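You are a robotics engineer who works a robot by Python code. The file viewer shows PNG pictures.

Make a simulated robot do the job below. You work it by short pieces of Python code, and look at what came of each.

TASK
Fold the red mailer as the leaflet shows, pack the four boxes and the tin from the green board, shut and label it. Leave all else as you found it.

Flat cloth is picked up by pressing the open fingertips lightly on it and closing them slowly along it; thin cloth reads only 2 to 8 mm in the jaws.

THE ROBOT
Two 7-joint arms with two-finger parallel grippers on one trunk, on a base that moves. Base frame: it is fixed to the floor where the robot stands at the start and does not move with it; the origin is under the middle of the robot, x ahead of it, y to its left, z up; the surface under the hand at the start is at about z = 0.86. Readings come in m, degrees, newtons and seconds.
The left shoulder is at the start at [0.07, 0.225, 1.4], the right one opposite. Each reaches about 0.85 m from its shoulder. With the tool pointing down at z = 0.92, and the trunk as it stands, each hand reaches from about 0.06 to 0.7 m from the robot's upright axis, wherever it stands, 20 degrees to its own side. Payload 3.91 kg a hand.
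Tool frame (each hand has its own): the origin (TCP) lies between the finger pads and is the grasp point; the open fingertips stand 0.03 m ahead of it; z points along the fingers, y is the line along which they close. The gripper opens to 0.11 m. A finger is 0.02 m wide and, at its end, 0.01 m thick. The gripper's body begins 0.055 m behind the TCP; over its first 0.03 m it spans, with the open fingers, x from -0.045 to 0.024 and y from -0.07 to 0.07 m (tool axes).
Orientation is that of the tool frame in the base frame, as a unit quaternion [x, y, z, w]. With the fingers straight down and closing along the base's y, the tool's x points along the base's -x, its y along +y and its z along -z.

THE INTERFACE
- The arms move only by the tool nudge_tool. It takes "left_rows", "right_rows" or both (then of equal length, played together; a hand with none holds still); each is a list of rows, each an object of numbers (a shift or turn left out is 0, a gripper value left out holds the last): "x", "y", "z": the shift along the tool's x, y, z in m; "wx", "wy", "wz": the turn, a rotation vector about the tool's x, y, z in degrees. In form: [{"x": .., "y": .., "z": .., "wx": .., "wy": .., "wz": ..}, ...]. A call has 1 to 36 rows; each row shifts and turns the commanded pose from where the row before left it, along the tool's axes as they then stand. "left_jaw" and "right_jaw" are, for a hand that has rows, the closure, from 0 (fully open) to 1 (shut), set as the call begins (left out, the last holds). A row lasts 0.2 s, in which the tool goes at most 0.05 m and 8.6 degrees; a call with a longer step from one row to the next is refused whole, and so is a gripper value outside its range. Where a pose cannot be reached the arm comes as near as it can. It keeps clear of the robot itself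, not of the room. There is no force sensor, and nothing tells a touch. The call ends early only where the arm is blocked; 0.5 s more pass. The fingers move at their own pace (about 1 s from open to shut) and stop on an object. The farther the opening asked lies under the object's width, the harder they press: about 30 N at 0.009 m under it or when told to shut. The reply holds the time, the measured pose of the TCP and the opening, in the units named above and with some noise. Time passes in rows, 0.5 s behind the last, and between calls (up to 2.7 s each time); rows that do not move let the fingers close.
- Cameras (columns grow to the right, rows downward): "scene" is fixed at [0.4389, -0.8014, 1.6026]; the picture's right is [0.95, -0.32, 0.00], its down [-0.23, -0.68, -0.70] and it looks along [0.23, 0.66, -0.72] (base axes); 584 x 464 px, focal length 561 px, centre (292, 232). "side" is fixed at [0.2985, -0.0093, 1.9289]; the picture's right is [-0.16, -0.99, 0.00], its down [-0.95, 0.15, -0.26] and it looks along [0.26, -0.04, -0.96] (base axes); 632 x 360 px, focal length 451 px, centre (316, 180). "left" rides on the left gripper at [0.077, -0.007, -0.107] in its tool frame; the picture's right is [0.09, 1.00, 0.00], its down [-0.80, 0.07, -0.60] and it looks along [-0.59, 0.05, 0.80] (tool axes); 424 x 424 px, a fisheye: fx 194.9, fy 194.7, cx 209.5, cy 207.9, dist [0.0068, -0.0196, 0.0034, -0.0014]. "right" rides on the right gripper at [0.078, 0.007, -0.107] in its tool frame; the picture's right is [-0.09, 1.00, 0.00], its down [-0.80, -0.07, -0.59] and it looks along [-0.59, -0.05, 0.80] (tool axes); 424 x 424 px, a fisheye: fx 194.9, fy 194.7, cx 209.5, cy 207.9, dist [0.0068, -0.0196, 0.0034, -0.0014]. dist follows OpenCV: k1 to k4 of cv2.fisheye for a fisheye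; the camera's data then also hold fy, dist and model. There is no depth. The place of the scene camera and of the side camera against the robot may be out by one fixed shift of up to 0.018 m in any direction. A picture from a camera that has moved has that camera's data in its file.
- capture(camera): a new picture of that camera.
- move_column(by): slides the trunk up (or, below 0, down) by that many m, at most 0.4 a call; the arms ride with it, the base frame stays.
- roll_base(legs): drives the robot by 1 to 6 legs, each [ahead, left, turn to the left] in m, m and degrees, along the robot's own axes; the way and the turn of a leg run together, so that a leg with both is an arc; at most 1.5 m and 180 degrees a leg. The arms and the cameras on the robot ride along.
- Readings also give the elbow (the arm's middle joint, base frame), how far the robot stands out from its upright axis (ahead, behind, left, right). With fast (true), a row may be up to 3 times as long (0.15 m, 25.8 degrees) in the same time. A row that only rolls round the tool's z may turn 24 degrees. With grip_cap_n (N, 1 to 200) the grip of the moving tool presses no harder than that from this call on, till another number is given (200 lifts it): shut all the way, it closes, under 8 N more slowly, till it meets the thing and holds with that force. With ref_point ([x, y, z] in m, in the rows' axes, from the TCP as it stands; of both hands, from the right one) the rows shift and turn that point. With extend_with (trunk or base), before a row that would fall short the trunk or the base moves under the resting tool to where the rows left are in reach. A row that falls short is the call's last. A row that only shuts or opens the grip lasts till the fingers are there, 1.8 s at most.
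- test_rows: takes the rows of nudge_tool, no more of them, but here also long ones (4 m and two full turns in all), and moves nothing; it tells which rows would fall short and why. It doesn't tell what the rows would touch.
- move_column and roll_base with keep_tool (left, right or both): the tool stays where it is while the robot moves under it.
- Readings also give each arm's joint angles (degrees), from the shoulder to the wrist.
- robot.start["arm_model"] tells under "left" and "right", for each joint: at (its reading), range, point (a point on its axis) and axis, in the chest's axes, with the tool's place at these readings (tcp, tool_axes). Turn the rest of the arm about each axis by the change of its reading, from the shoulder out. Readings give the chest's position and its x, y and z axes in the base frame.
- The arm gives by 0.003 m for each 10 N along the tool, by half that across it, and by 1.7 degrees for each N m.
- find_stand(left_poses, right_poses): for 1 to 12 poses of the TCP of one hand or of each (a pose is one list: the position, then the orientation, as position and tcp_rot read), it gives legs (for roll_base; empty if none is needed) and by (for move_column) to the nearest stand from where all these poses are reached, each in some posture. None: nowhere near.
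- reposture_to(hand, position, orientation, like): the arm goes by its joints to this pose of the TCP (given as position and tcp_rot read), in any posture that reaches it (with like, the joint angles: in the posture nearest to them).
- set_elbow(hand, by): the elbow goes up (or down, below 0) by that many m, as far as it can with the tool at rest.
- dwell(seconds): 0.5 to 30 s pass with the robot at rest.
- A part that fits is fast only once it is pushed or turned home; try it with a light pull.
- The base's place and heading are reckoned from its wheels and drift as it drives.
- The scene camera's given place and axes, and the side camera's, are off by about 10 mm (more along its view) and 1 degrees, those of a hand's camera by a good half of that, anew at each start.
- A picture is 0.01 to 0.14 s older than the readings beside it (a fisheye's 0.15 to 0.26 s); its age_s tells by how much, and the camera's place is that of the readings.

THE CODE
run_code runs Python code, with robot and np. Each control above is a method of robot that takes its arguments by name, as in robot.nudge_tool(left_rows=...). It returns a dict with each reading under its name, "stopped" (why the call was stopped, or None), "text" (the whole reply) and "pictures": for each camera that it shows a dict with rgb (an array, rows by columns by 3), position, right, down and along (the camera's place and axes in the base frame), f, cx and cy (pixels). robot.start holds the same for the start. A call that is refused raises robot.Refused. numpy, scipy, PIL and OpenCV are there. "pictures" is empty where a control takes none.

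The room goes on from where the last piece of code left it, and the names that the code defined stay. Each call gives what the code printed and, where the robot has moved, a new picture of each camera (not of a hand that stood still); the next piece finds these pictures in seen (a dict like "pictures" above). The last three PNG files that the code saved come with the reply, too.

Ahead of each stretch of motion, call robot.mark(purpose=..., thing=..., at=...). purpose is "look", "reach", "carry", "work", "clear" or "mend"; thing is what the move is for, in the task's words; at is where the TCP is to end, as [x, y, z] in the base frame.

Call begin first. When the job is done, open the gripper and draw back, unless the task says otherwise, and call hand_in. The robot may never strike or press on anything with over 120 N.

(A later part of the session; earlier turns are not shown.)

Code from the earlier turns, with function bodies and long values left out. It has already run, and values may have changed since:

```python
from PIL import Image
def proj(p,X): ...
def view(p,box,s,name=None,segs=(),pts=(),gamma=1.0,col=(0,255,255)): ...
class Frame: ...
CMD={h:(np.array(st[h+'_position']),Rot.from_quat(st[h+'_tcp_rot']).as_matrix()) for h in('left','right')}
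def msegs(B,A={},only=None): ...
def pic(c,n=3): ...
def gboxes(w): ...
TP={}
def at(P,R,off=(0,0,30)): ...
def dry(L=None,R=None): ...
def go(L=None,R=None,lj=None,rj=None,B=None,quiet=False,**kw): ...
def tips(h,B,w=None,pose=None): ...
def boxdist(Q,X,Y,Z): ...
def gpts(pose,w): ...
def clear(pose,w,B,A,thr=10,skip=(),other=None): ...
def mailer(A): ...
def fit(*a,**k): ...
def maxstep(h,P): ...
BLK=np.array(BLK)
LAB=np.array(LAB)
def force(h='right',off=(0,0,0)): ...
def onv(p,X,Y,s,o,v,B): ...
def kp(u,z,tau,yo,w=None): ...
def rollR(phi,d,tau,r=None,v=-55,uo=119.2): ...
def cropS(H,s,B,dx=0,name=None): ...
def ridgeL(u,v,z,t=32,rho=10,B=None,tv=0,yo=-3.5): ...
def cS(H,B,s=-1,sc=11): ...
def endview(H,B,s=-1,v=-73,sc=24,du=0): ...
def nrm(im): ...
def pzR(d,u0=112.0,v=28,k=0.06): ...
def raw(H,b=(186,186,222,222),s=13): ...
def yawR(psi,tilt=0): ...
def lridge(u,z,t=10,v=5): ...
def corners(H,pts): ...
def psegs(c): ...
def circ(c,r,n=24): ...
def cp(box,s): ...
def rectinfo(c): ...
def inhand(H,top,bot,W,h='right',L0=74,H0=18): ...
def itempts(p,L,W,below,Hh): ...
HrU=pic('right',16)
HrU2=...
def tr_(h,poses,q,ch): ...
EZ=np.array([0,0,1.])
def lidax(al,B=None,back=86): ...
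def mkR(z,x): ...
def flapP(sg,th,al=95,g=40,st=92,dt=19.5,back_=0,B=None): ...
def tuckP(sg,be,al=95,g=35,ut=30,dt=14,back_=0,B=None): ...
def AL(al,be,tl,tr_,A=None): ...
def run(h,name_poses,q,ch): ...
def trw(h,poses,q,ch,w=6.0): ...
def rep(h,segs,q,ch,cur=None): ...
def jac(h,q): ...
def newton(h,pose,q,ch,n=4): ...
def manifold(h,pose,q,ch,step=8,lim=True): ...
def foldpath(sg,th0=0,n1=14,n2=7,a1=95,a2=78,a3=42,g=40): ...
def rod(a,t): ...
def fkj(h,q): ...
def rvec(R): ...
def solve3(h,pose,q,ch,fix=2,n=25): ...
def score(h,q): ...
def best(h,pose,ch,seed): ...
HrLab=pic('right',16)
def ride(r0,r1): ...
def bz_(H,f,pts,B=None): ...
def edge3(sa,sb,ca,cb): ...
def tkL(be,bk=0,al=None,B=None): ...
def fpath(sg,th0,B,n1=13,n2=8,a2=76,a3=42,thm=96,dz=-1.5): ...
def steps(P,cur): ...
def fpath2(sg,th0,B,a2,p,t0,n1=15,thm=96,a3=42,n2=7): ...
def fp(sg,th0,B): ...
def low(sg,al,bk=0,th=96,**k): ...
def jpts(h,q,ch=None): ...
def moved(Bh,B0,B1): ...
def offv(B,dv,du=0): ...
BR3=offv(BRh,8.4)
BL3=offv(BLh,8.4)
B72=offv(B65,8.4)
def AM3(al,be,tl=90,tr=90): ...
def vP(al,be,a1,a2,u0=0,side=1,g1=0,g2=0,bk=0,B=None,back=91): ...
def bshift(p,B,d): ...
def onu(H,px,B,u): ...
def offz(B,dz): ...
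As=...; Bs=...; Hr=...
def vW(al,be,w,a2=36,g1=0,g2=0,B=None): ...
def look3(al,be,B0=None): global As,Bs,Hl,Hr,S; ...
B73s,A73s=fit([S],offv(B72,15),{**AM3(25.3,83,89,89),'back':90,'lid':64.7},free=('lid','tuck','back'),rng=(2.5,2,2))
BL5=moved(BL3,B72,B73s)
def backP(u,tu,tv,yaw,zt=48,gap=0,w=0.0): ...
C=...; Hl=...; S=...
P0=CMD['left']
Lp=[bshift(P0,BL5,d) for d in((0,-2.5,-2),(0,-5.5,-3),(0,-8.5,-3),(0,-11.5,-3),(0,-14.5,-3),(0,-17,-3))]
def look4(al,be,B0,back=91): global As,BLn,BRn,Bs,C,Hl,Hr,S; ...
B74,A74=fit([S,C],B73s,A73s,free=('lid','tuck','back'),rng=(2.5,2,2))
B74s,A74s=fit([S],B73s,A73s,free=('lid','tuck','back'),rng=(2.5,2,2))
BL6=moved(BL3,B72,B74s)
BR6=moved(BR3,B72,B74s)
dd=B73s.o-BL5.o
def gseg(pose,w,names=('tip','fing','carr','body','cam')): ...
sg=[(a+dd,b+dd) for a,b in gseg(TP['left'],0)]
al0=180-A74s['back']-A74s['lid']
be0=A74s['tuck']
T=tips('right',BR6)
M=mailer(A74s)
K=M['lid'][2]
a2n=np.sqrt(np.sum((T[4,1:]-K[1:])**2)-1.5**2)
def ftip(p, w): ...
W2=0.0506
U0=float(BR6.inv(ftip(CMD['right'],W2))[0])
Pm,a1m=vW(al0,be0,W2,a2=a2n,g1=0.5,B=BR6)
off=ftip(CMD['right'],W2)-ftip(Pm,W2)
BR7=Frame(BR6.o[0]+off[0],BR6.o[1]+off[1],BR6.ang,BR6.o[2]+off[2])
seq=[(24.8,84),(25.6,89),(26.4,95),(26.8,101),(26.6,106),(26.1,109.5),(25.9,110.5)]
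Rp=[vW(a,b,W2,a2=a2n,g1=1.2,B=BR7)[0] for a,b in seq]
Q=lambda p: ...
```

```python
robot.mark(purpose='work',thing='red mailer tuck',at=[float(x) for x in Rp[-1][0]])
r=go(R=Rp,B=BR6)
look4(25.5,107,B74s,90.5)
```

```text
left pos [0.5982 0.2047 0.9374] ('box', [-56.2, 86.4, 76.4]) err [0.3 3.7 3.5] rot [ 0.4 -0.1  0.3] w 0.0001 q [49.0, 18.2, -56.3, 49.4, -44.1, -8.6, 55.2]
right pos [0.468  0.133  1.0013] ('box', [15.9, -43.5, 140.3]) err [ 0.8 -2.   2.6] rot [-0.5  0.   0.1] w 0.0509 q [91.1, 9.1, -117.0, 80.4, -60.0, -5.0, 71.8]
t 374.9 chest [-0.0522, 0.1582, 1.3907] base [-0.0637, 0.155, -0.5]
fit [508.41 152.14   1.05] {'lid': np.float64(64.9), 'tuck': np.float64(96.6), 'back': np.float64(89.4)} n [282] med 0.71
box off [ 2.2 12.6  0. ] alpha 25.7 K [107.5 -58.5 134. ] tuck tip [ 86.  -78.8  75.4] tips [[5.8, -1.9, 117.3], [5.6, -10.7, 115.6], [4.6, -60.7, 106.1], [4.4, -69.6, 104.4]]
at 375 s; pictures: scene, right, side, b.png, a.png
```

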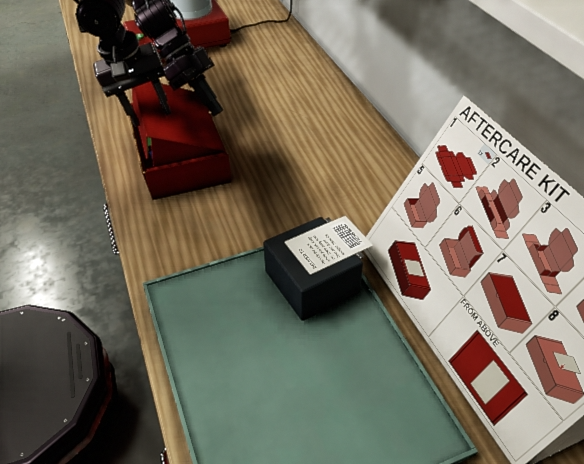

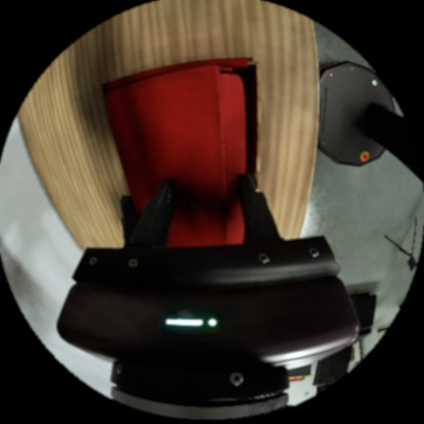

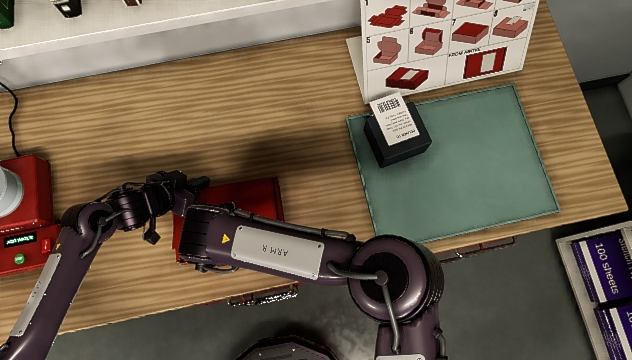

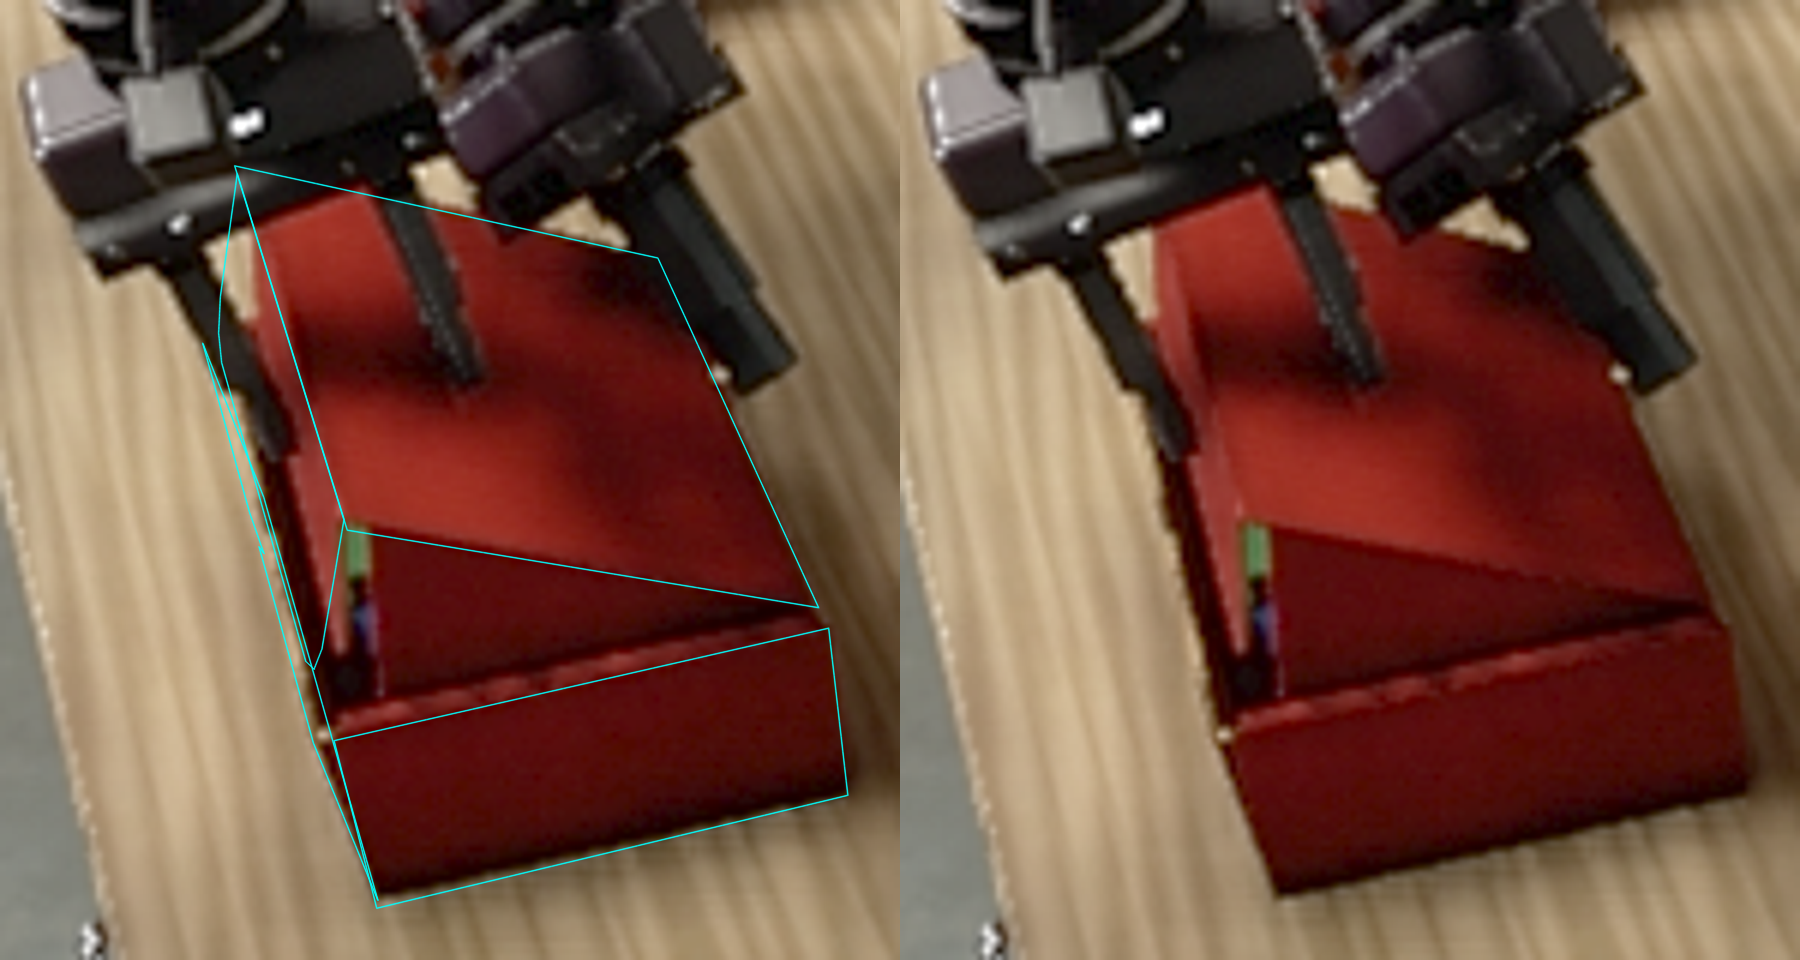

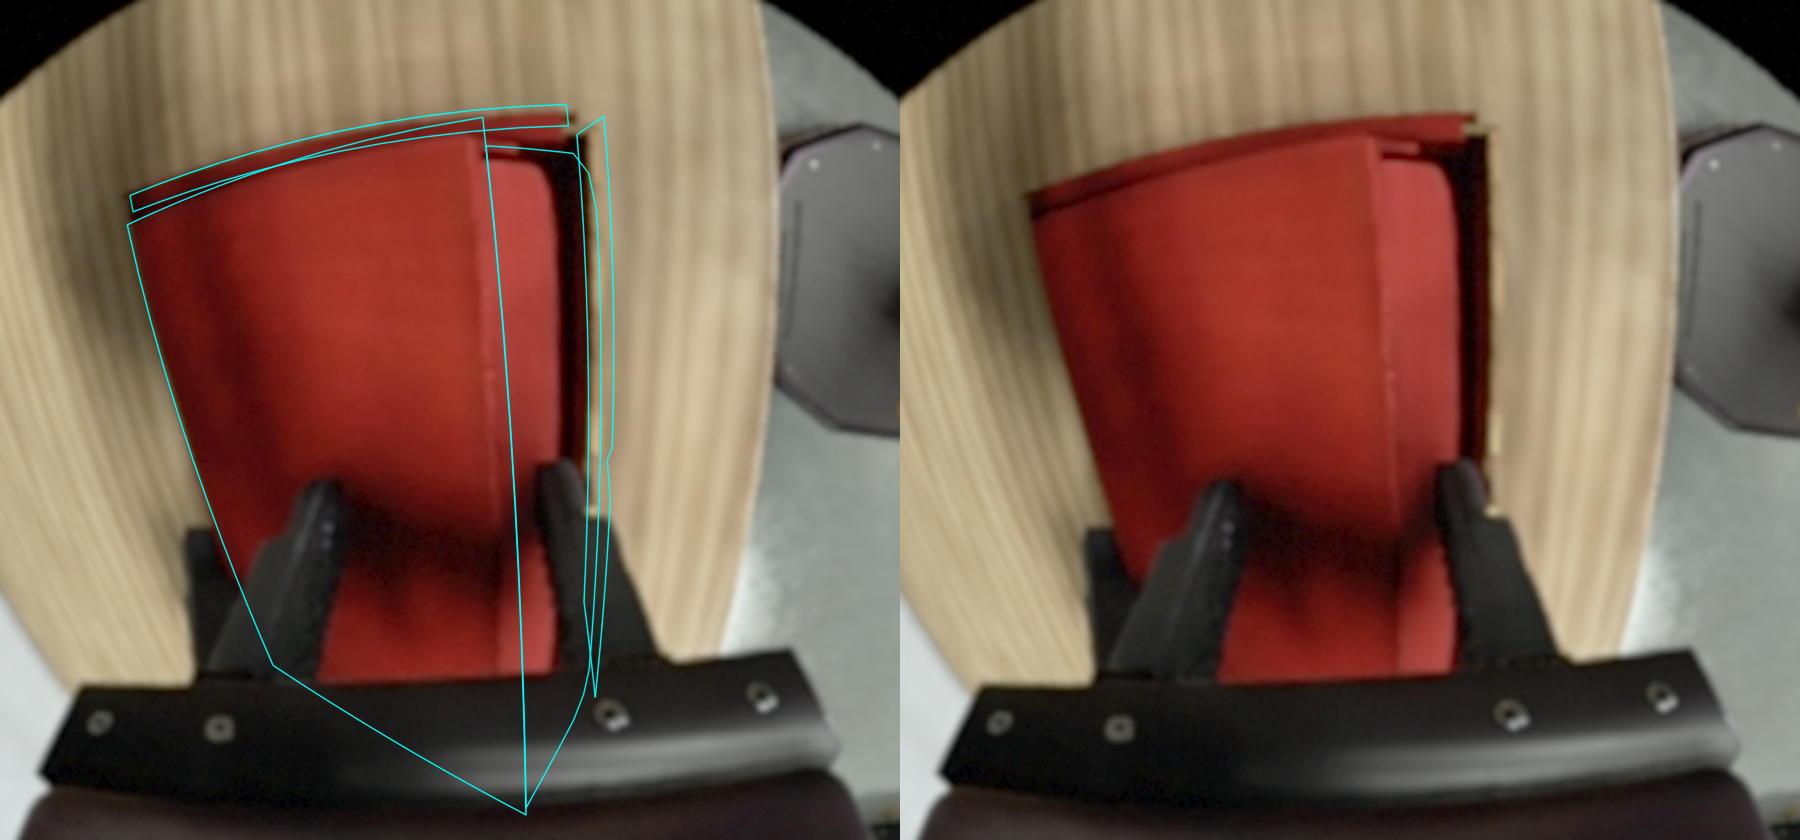

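```python
seq=[(25,110),(22.8,109),(20,107.3),(17.3,105.3),(15.5,104),(15,103.6)]
Rp=[vW(a,b,W2,a2=a2n,g1=g,B=BR7)[0] for (a,b),g in zip(seq,(0.8,0.4,0,0,0,0))]
for p,(a,b) in zip(Rp,seq):
    A={**AM3(a,b,89,89)}; pe=bshift(p,BR6,(0.5,-2,2.4))
    print(np.round(BR6.inv(ftip(pe,W2)),1),round(np.degrees(np.arctan2(-p[1][2,2],p[1][:,2]@BR6.v)),1),'tuck tip',np.round(mailer(A)['tuck'][4],1),{k:v for k,v in clear(pe,W2,BR6,A,thr=12).items() if 'lid' not in k and 'tuck' not in k},round(Q(p)))
d=dry(R=Rp); print(d)
if d.startswith('every'):
    robot.mark(purpose='work',thing='red mailer lid',at=[float(x) for x in Rp[-1][0]])
    r=go(R=Rp,B=BR6)
    S=pic('scene');Hr=pic('right');C=pic('side'); A=AM3(15,103.6,89,89)
    Image.fromarray(np.hstack([view(S,(90,50,240,210),6,None,msegs(B74s,A,only=('lid','tuck','front','oR')),gamma=0.6),view(S,(90,50,240,210),6,None,gamma=0.6)])).save('b.png')
    Image.fromarray(np.hstack([view(Hr,(60,20,360,300),3,None,msegs(BR6,A,only=('lid','tuck','front','rR')),gamma=0.6),view(Hr,(60,20,360,300),3,None,gamma=0.6)])).save('a.png')
```

```text
[ 15.7 -63.2 103.6] 78.2 tuck tip [ 86.  -66.6  70.6] {} 54
[ 15.7 -64.9  98.2] 76.4 tuck tip [ 86.  -67.6  65.3] {} 55
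[ 15.7 -67.   91.4] 73.8 tuck tip [ 86.  -69.1  58.4] {} 57
[ 15.7 -68.9  84.6] 70.8 tuck tip [ 86.  -70.6  51.6] {} 59
[ 15.7 -70.   80.1] 68.8 tuck tip [ 86.  -71.4  47.1] {'tip/front': 11.2} 60
[ 15.7 -70.3  78.8] 68.3 tuck tip [ 86.  -71.6  45.8] {'tip/front': 9.9} 61
every row is in reach
left pos [0.598  0.2048 0.9374] ('box', [-56.3, 86.3, 76.4]) err [0.3 3.5 3.5] rot [ 0.4 -0.1  0.3] w 0.0001 q [49.0, 18.2, -56.3, 49.5, -44.1, -8.7, 55.2]
right pos [0.4549 0.1327 0.9758] ('box', [16.3, -56.6, 114.8]) err [ 1.1 -0.7  1.1] rot [ 0.  -0.   0.1] w 0.0508 q [88.7, 10.2, -120.5, 88.3, -54.4, -21.8, 76.8]
t 376.3 chest [-0.0519, 0.1582, 1.3907] base [-0.0636, 0.155, -0.6]
at 376 s; pictures: scene, right, side, b.png, a.png
```

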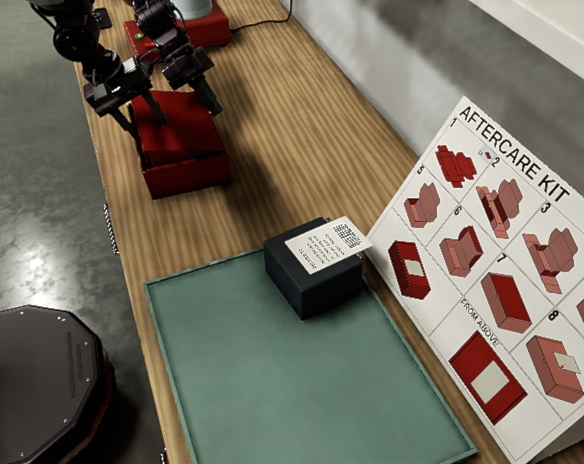

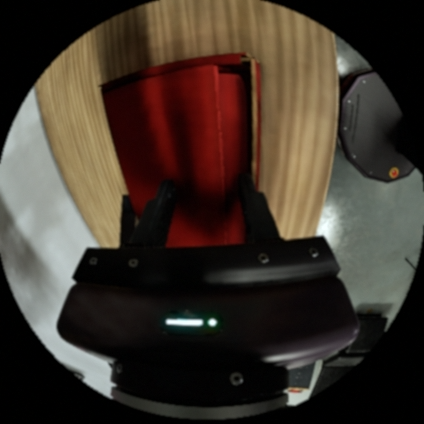

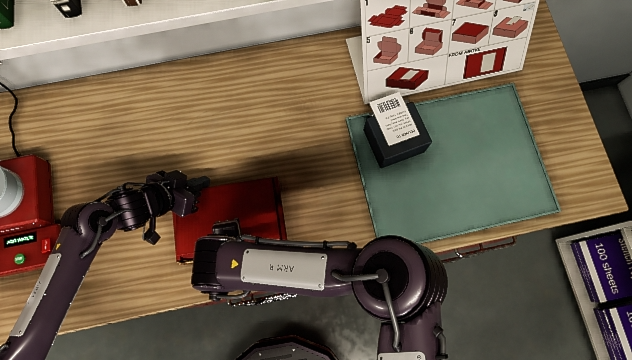

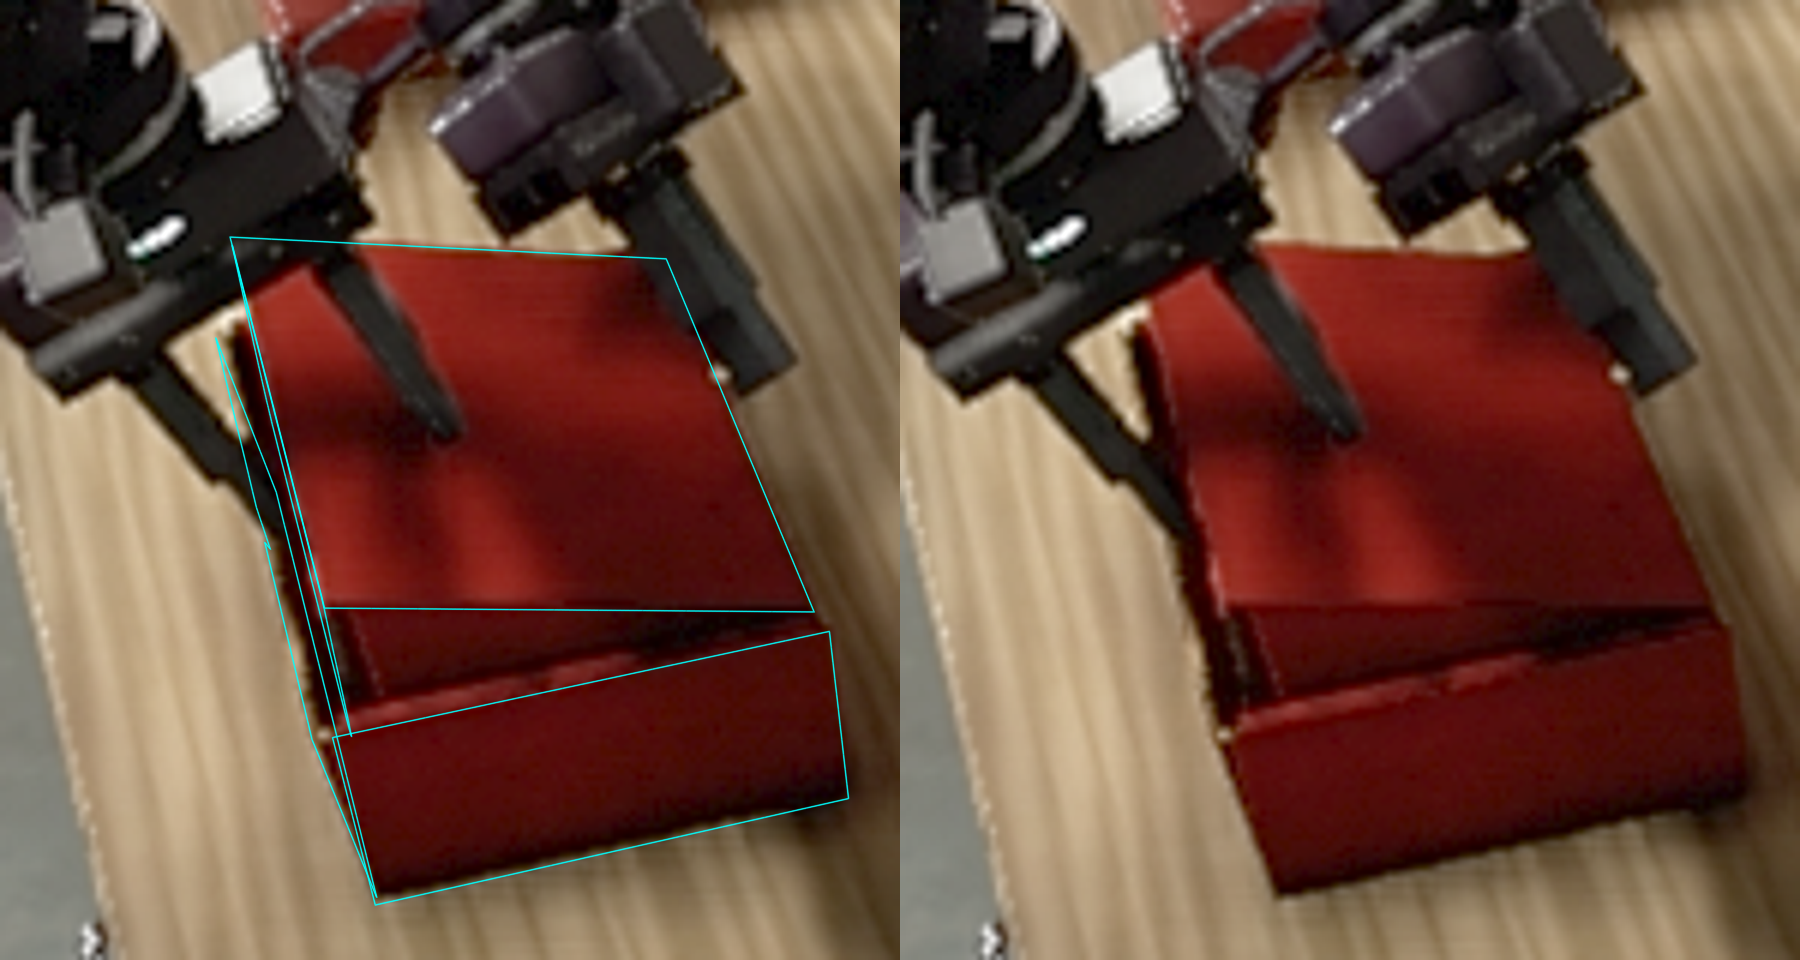

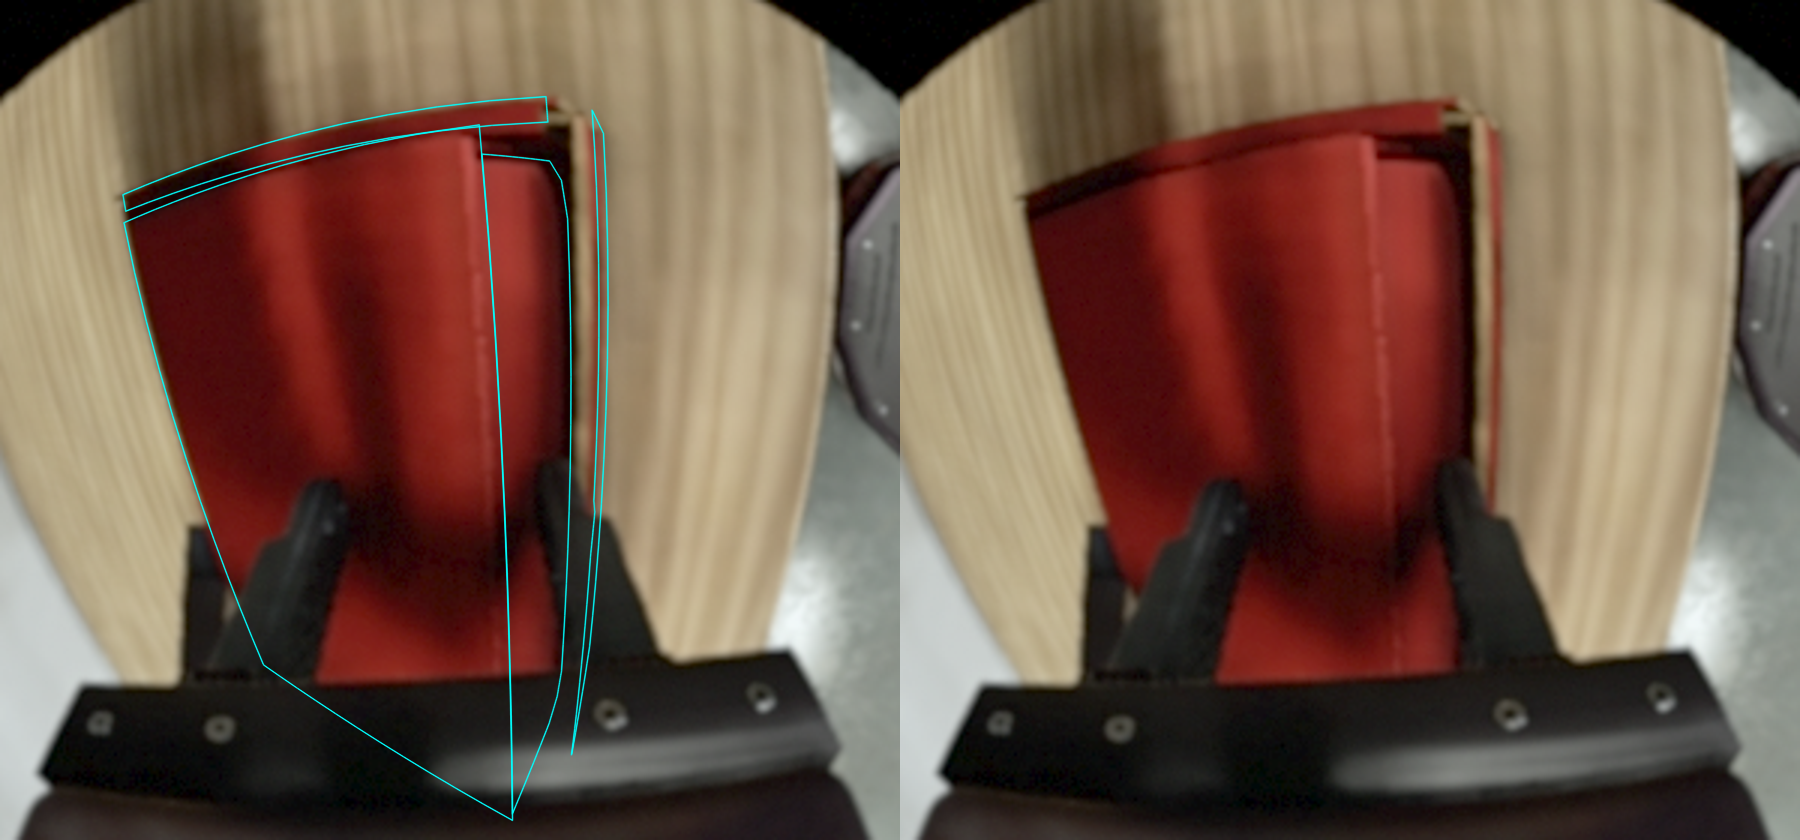

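```python
def rtip(p,w):
    c=[p[0]+p[1]@np.array([0,s*w/2,0.03]) for s in(1,-1)]; return max(c,key=lambda q:q@BR6.v)
W3=0.072
H_,s_,n_=lidax(15,BR7,91); s0=(rtip(CMD['right'],W2)-H_)@s_*1000; print('s0',s0)
def rP(al,s,tool,w,g=0,B=None):
    B=B or BR7; H,sx,n=lidax(al,B,91); P1=H+(s*sx+U0*B.u-(1.5+g)*n)/1000; t=np.radians(tool)
    z=np.cos(t)*B.v-np.sin(t)*EZ; e=np.sin(t)*B.v+np.cos(t)*EZ
    return at(P1-e*w/2,mkR(z,B.u))
Rp=[rP(15,s0,71,0.056),rP(14.5,s0,76,0.067),rP(13,s0,80.5,W3),rP(10,s0,83,W3),rP(6.5,s0,84,W3),rP(3,s0,84,W3),rP(0.5,s0,84,W3),rP(-0.8,s0,84,W3)]
Qw=lambda p,w:min(boxdist((g-TP['left'][0])@TP['left'][1]*1000,X,Y,Z).min() for n_,g in gpts(p,w) for n,X,Y,Z in gboxes(0))
for p,al in zip(Rp,(15,14.5,13,10,6.5,3,0.5,-0.8)):
    A={**AM3(al,92,89,89),'front':87}; pe=bshift(p,BR6,(0.5,-1,1.5))
    print(np.round(BR6.inv(rtip(pe,W3)),1),np.round(BR6.inv(ftip(pe,W3)),1),np.round(BR6.inv(ftip(pe,W2)),1),{k:v for k,v in clear(pe,W3,BR6,A,thr=14).items() if 'lid' not in k},round(Qw(p,W3)))
d=dry(R=Rp); print(d,maxstep('right',Rp))
```

```text
s0 104.03310981544901
[ 15.7 -14.7  99.3] [ 15.7 -82.8  75.8] [ 15.7 -72.7  79.3] {'tip/front': 9.5, 'tip/tuck': 5.3} 56
[ 15.7 -20.1  96.4] [ 15.7 -90.   79. ] [ 15.7 -79.6  81.6] {'tip/tuck': 13.1} 58
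[ 15.7 -23.2  93.2] [ 15.7 -94.3  81.3] [ 15.7 -83.7  83. ] {} 57
[ 15.7 -24.4  87.8] [ 15.7 -95.9  79.1] [ 15.7 -85.2  80.4] {} 54
[ 15.7 -25.4  81.6] [ 15.7 -97.   74. ] [ 15.7 -86.4  75.1] {} 52
[ 15.7 -26.   75.2] [ 15.7 -97.6  67.7] [ 15.7 -87.   68.8] {} 51
[ 15.7 -26.2  70.7] [ 15.7 -97.8  63.2] [ 15.7 -87.2  64.3] {} 51
[ 15.7 -26.3  68.3] [ 15.7 -97.9  60.8] [ 15.7 -87.2  61.9] {} 50
every row is in reach (np.float64(0.006), np.float64(5.0))
at 376 s; pictures: scene, side
```

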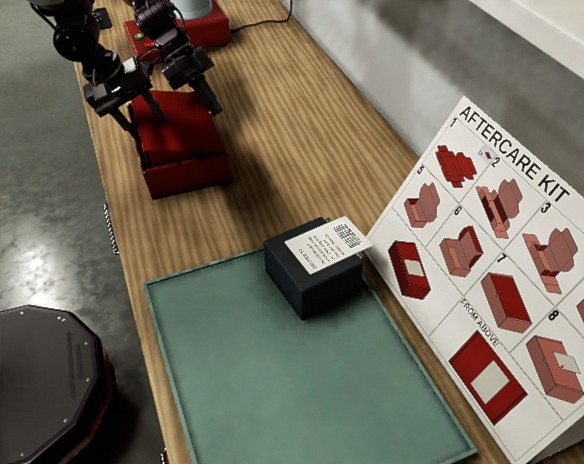

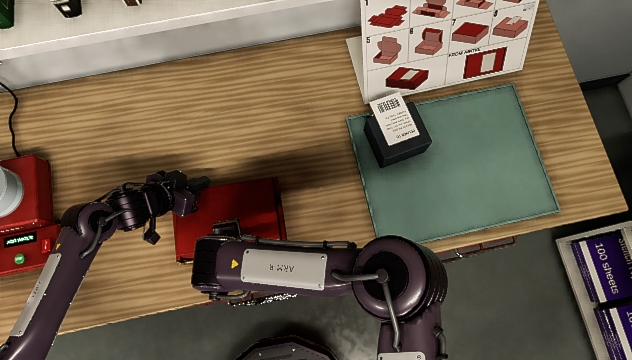

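```python
robot.mark(purpose='work',thing='red mailer lid',at=[float(x) for x in Rp[-1][0]])
r=go(R=Rp,rj=1-W3/0.11,B=BR6); print(force('right',(1,-0.7,1.5)))
def look5(A,Bf,Bh):
    global S,Hr,C,Hl
    S=pic('scene');Hr=pic('right');C=pic('side');Hl=pic('left')
    Image.fromarray(np.hstack([view(S,(110,70,250,210),6.5,None,msegs(Bf,A,only=('lid','front','oR','rR')),gamma=0.55),view(S,(110,70,250,210),6.5,None,gamma=0.55)])).save('b.png')
    Image.fromarray(np.hstack([view(Hr,(60,20,360,300),3,None,msegs(Bh,A,only=('lid','front','rR')),gamma=0.6),view(Hr,(60,20,360,300),3,None,gamma=0.6)])).save('a.png')
    view(Hl,(0,0,424,300),3,'c.png',gamma=0.5)
A75={**AM3(0,90,89,89),'front':87}
look5(A75,B74s,BR6)
```

```text
left pos [0.5959 0.2051 0.9372] ('box', [-56.6, 84.1, 76.2]) err [-0.   1.4  3.2] rot [ 0.2 -0.1  0.2] w 0.0001 q [48.9, 18.0, -56.4, 49.1, -44.0, -8.4, 55.0]
right pos [0.447  0.1351 0.9562] ('box', [13.9, -64.6, 95.2]) err [-1.3 -0.4  2.3] rot [ 0.4  0.2 -0.2] w 0.072 q [85.6, 7.2, -118.7, 76.1, -58.2, -3.7, 70.4]
t 378.3 chest [-0.0526, 0.1584, 1.3958] base [-0.0637, 0.155, -0.6]
along 3 N, across by twist 9 N, across defl 2.4 mm
at 378 s; pictures: scene, right, side, b.png, a.png, c.png
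```

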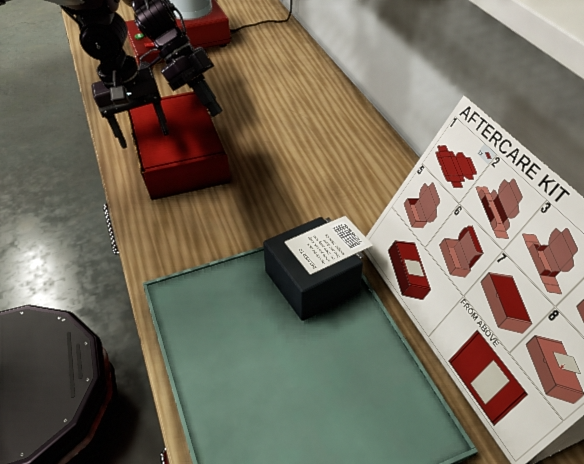

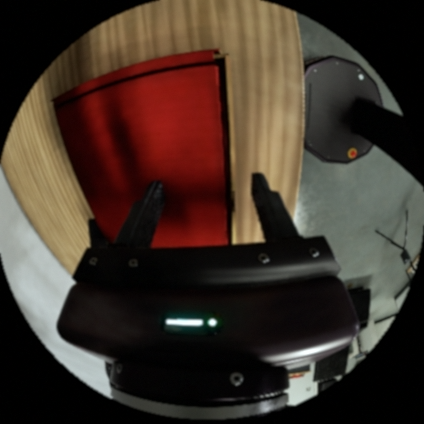

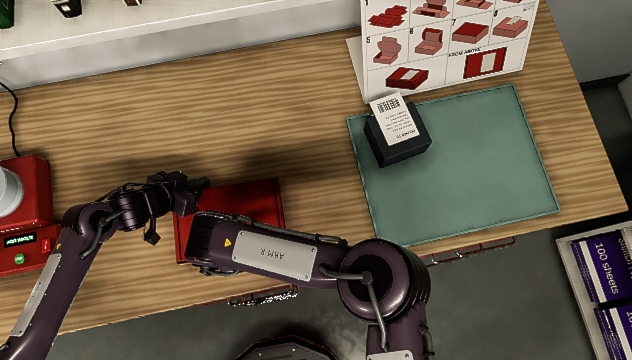

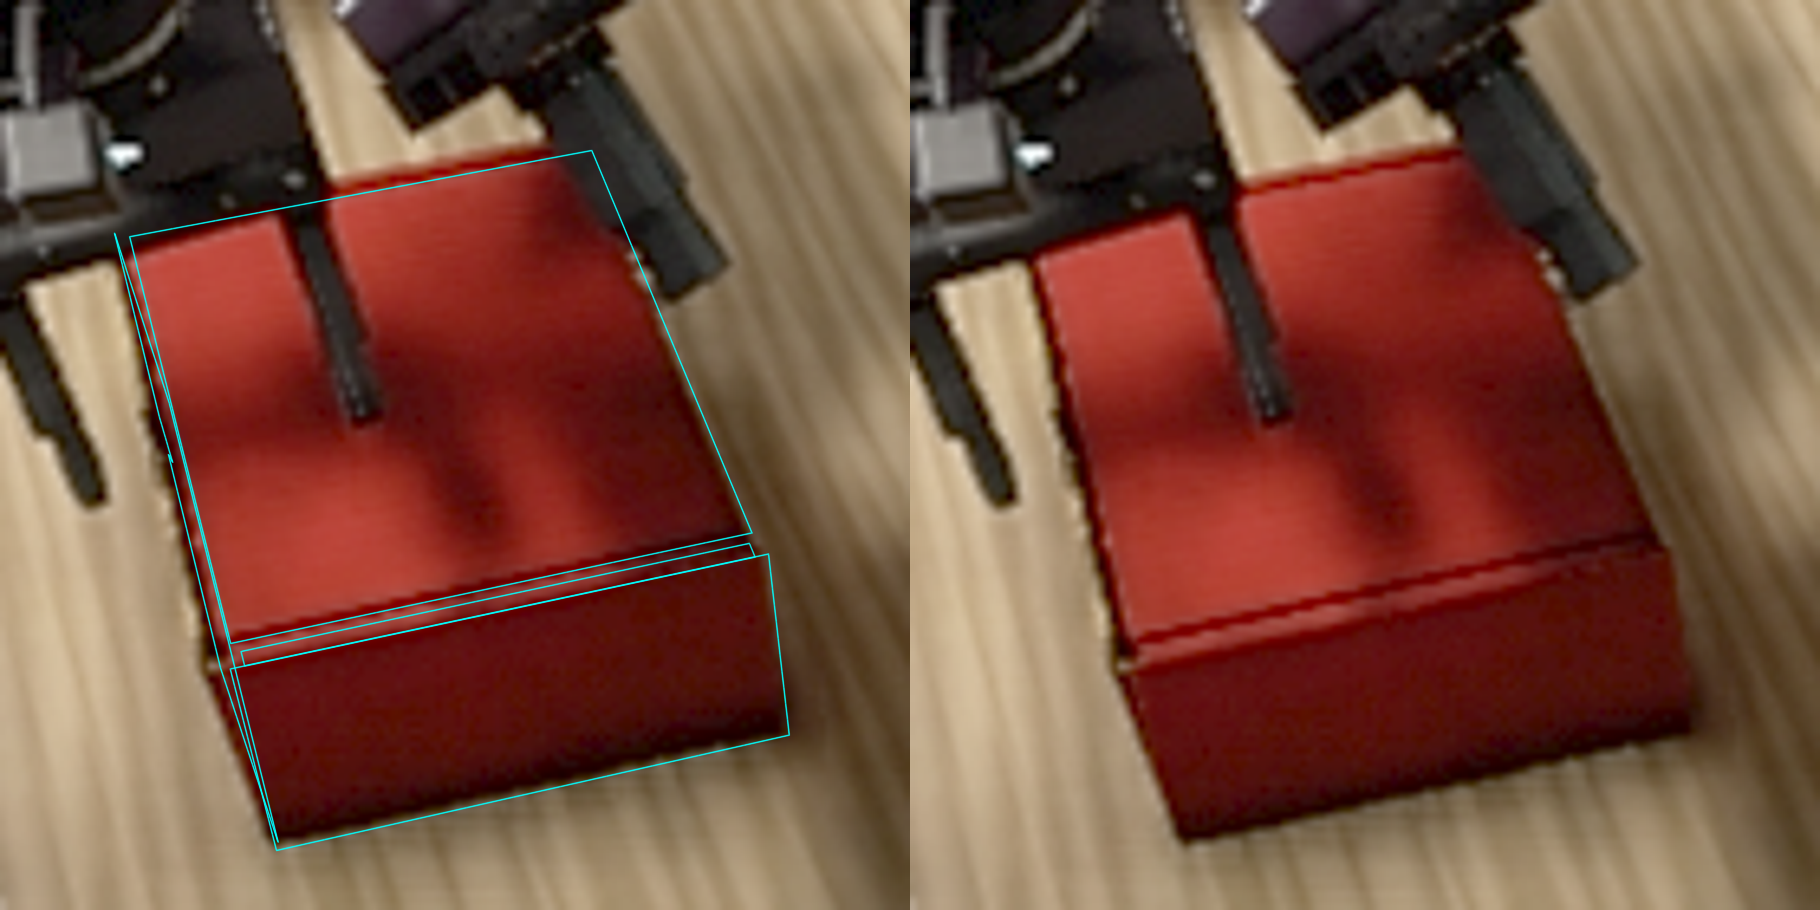

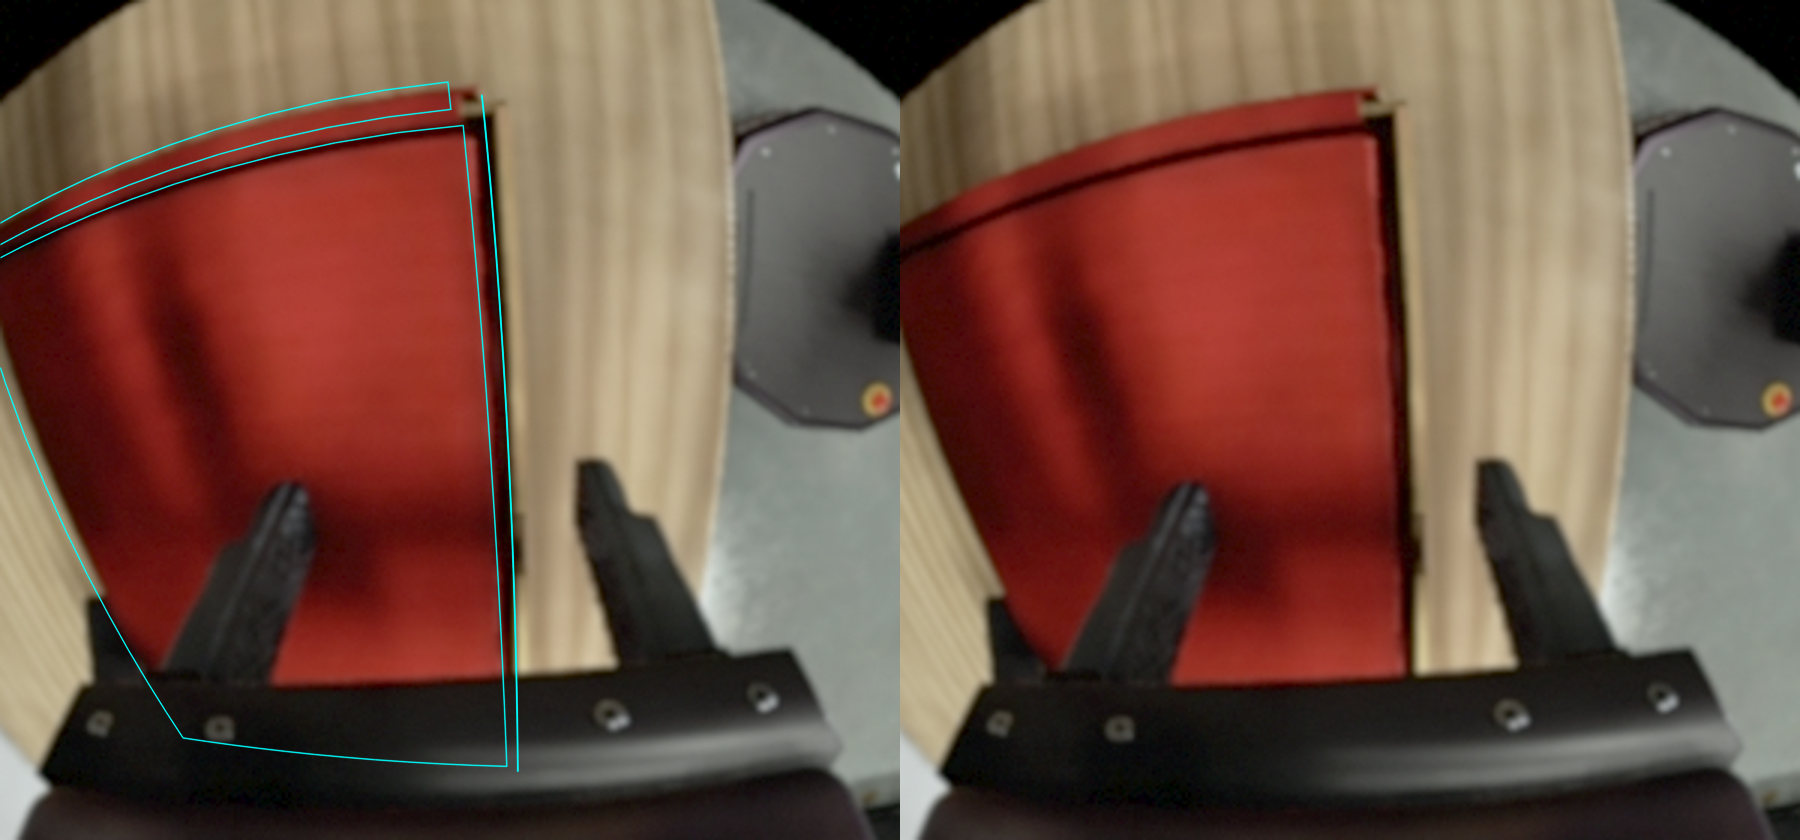

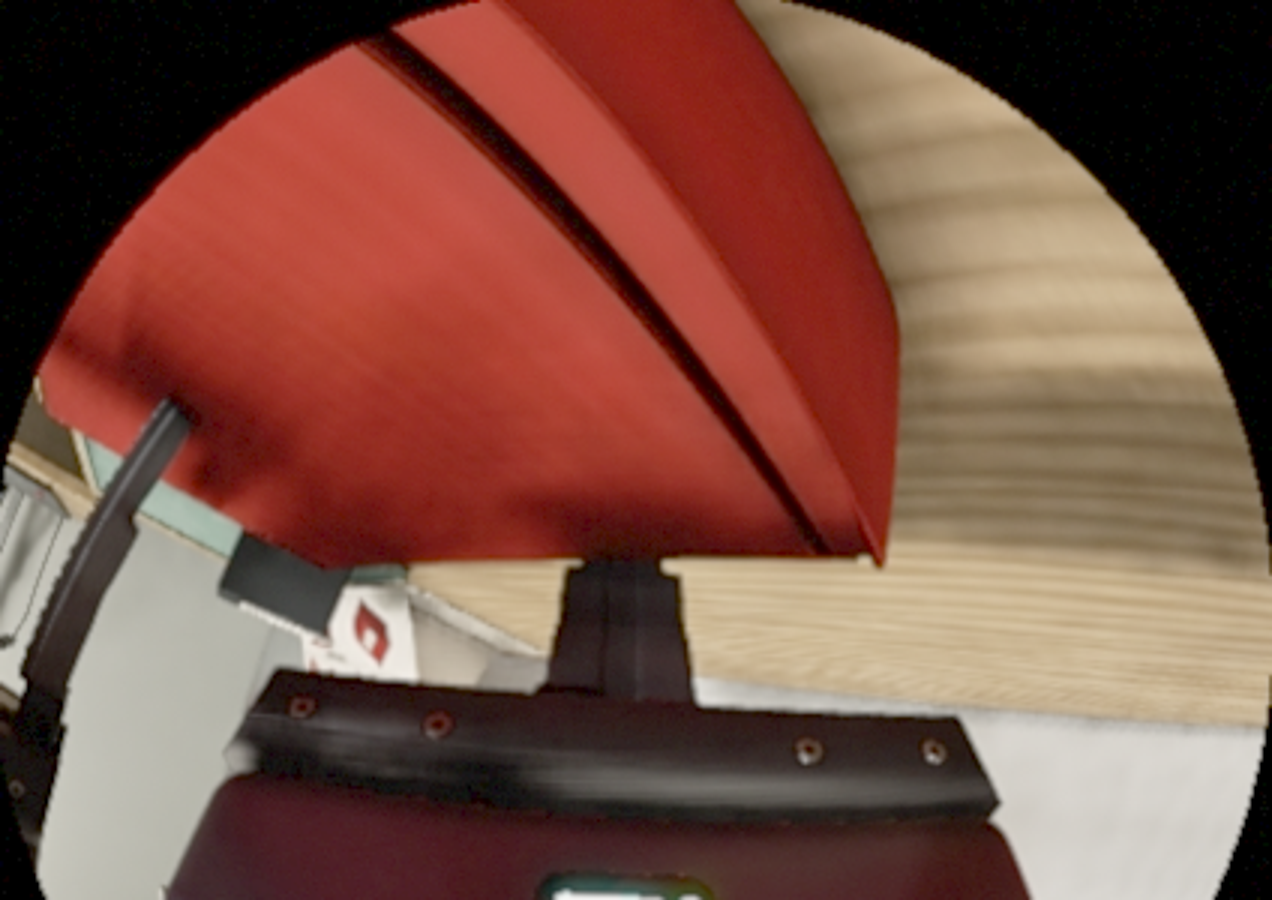

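```python
print(np.round(LAB,4),np.round(BLK,4))
ls=[(LAB[i],LAB[(i+1)%4]) for i in range(4)]
ims=[]
for H in(HrLab,HrU,HrU2):
    c=proj(H,np.array(LAB).mean(0)); print(np.round(H['position'],3),c)
    ims.append(view(H,(int(c[0]-50),int(c[1]-50),int(c[0]+50),int(c[1]+50)),6.2,None,gamma=0.8))
Image.fromarray(np.hstack(ims)).save('a.png')
Image.fromarray(np.hstack([view(S,(255,195,395,325),6.5,None,gamma=0.8),view(C,(345,60,455,190),6.5,None,gamma=0.8)])).save('b.png')
view(S,(370,220,584,464),5,'c.png')
```

```text
[[ 0.6101 -0.2258  0.9463]
 [ 0.6264 -0.3021  0.945 ]
 [ 0.7387 -0.2776  0.9449]
 [ 0.7236 -0.2021  0.9448]] [[ 0.5827 -0.2106  0.9391]
 [ 0.6061 -0.3257  0.9431]
 [ 0.71   -0.3044  0.9424]
 [ 0.6858 -0.1896  0.9423]]
[ 0.582 -0.376  1.108] [214.10112513 202.97629164]
[ 0.557 -0.331  1.065] [ 42.80118685 136.41457777]
[ 0.563 -0.324  0.997] [ -9.03320982 185.17022982]
at 378 s; pictures: a.png, b.png, c.png
```

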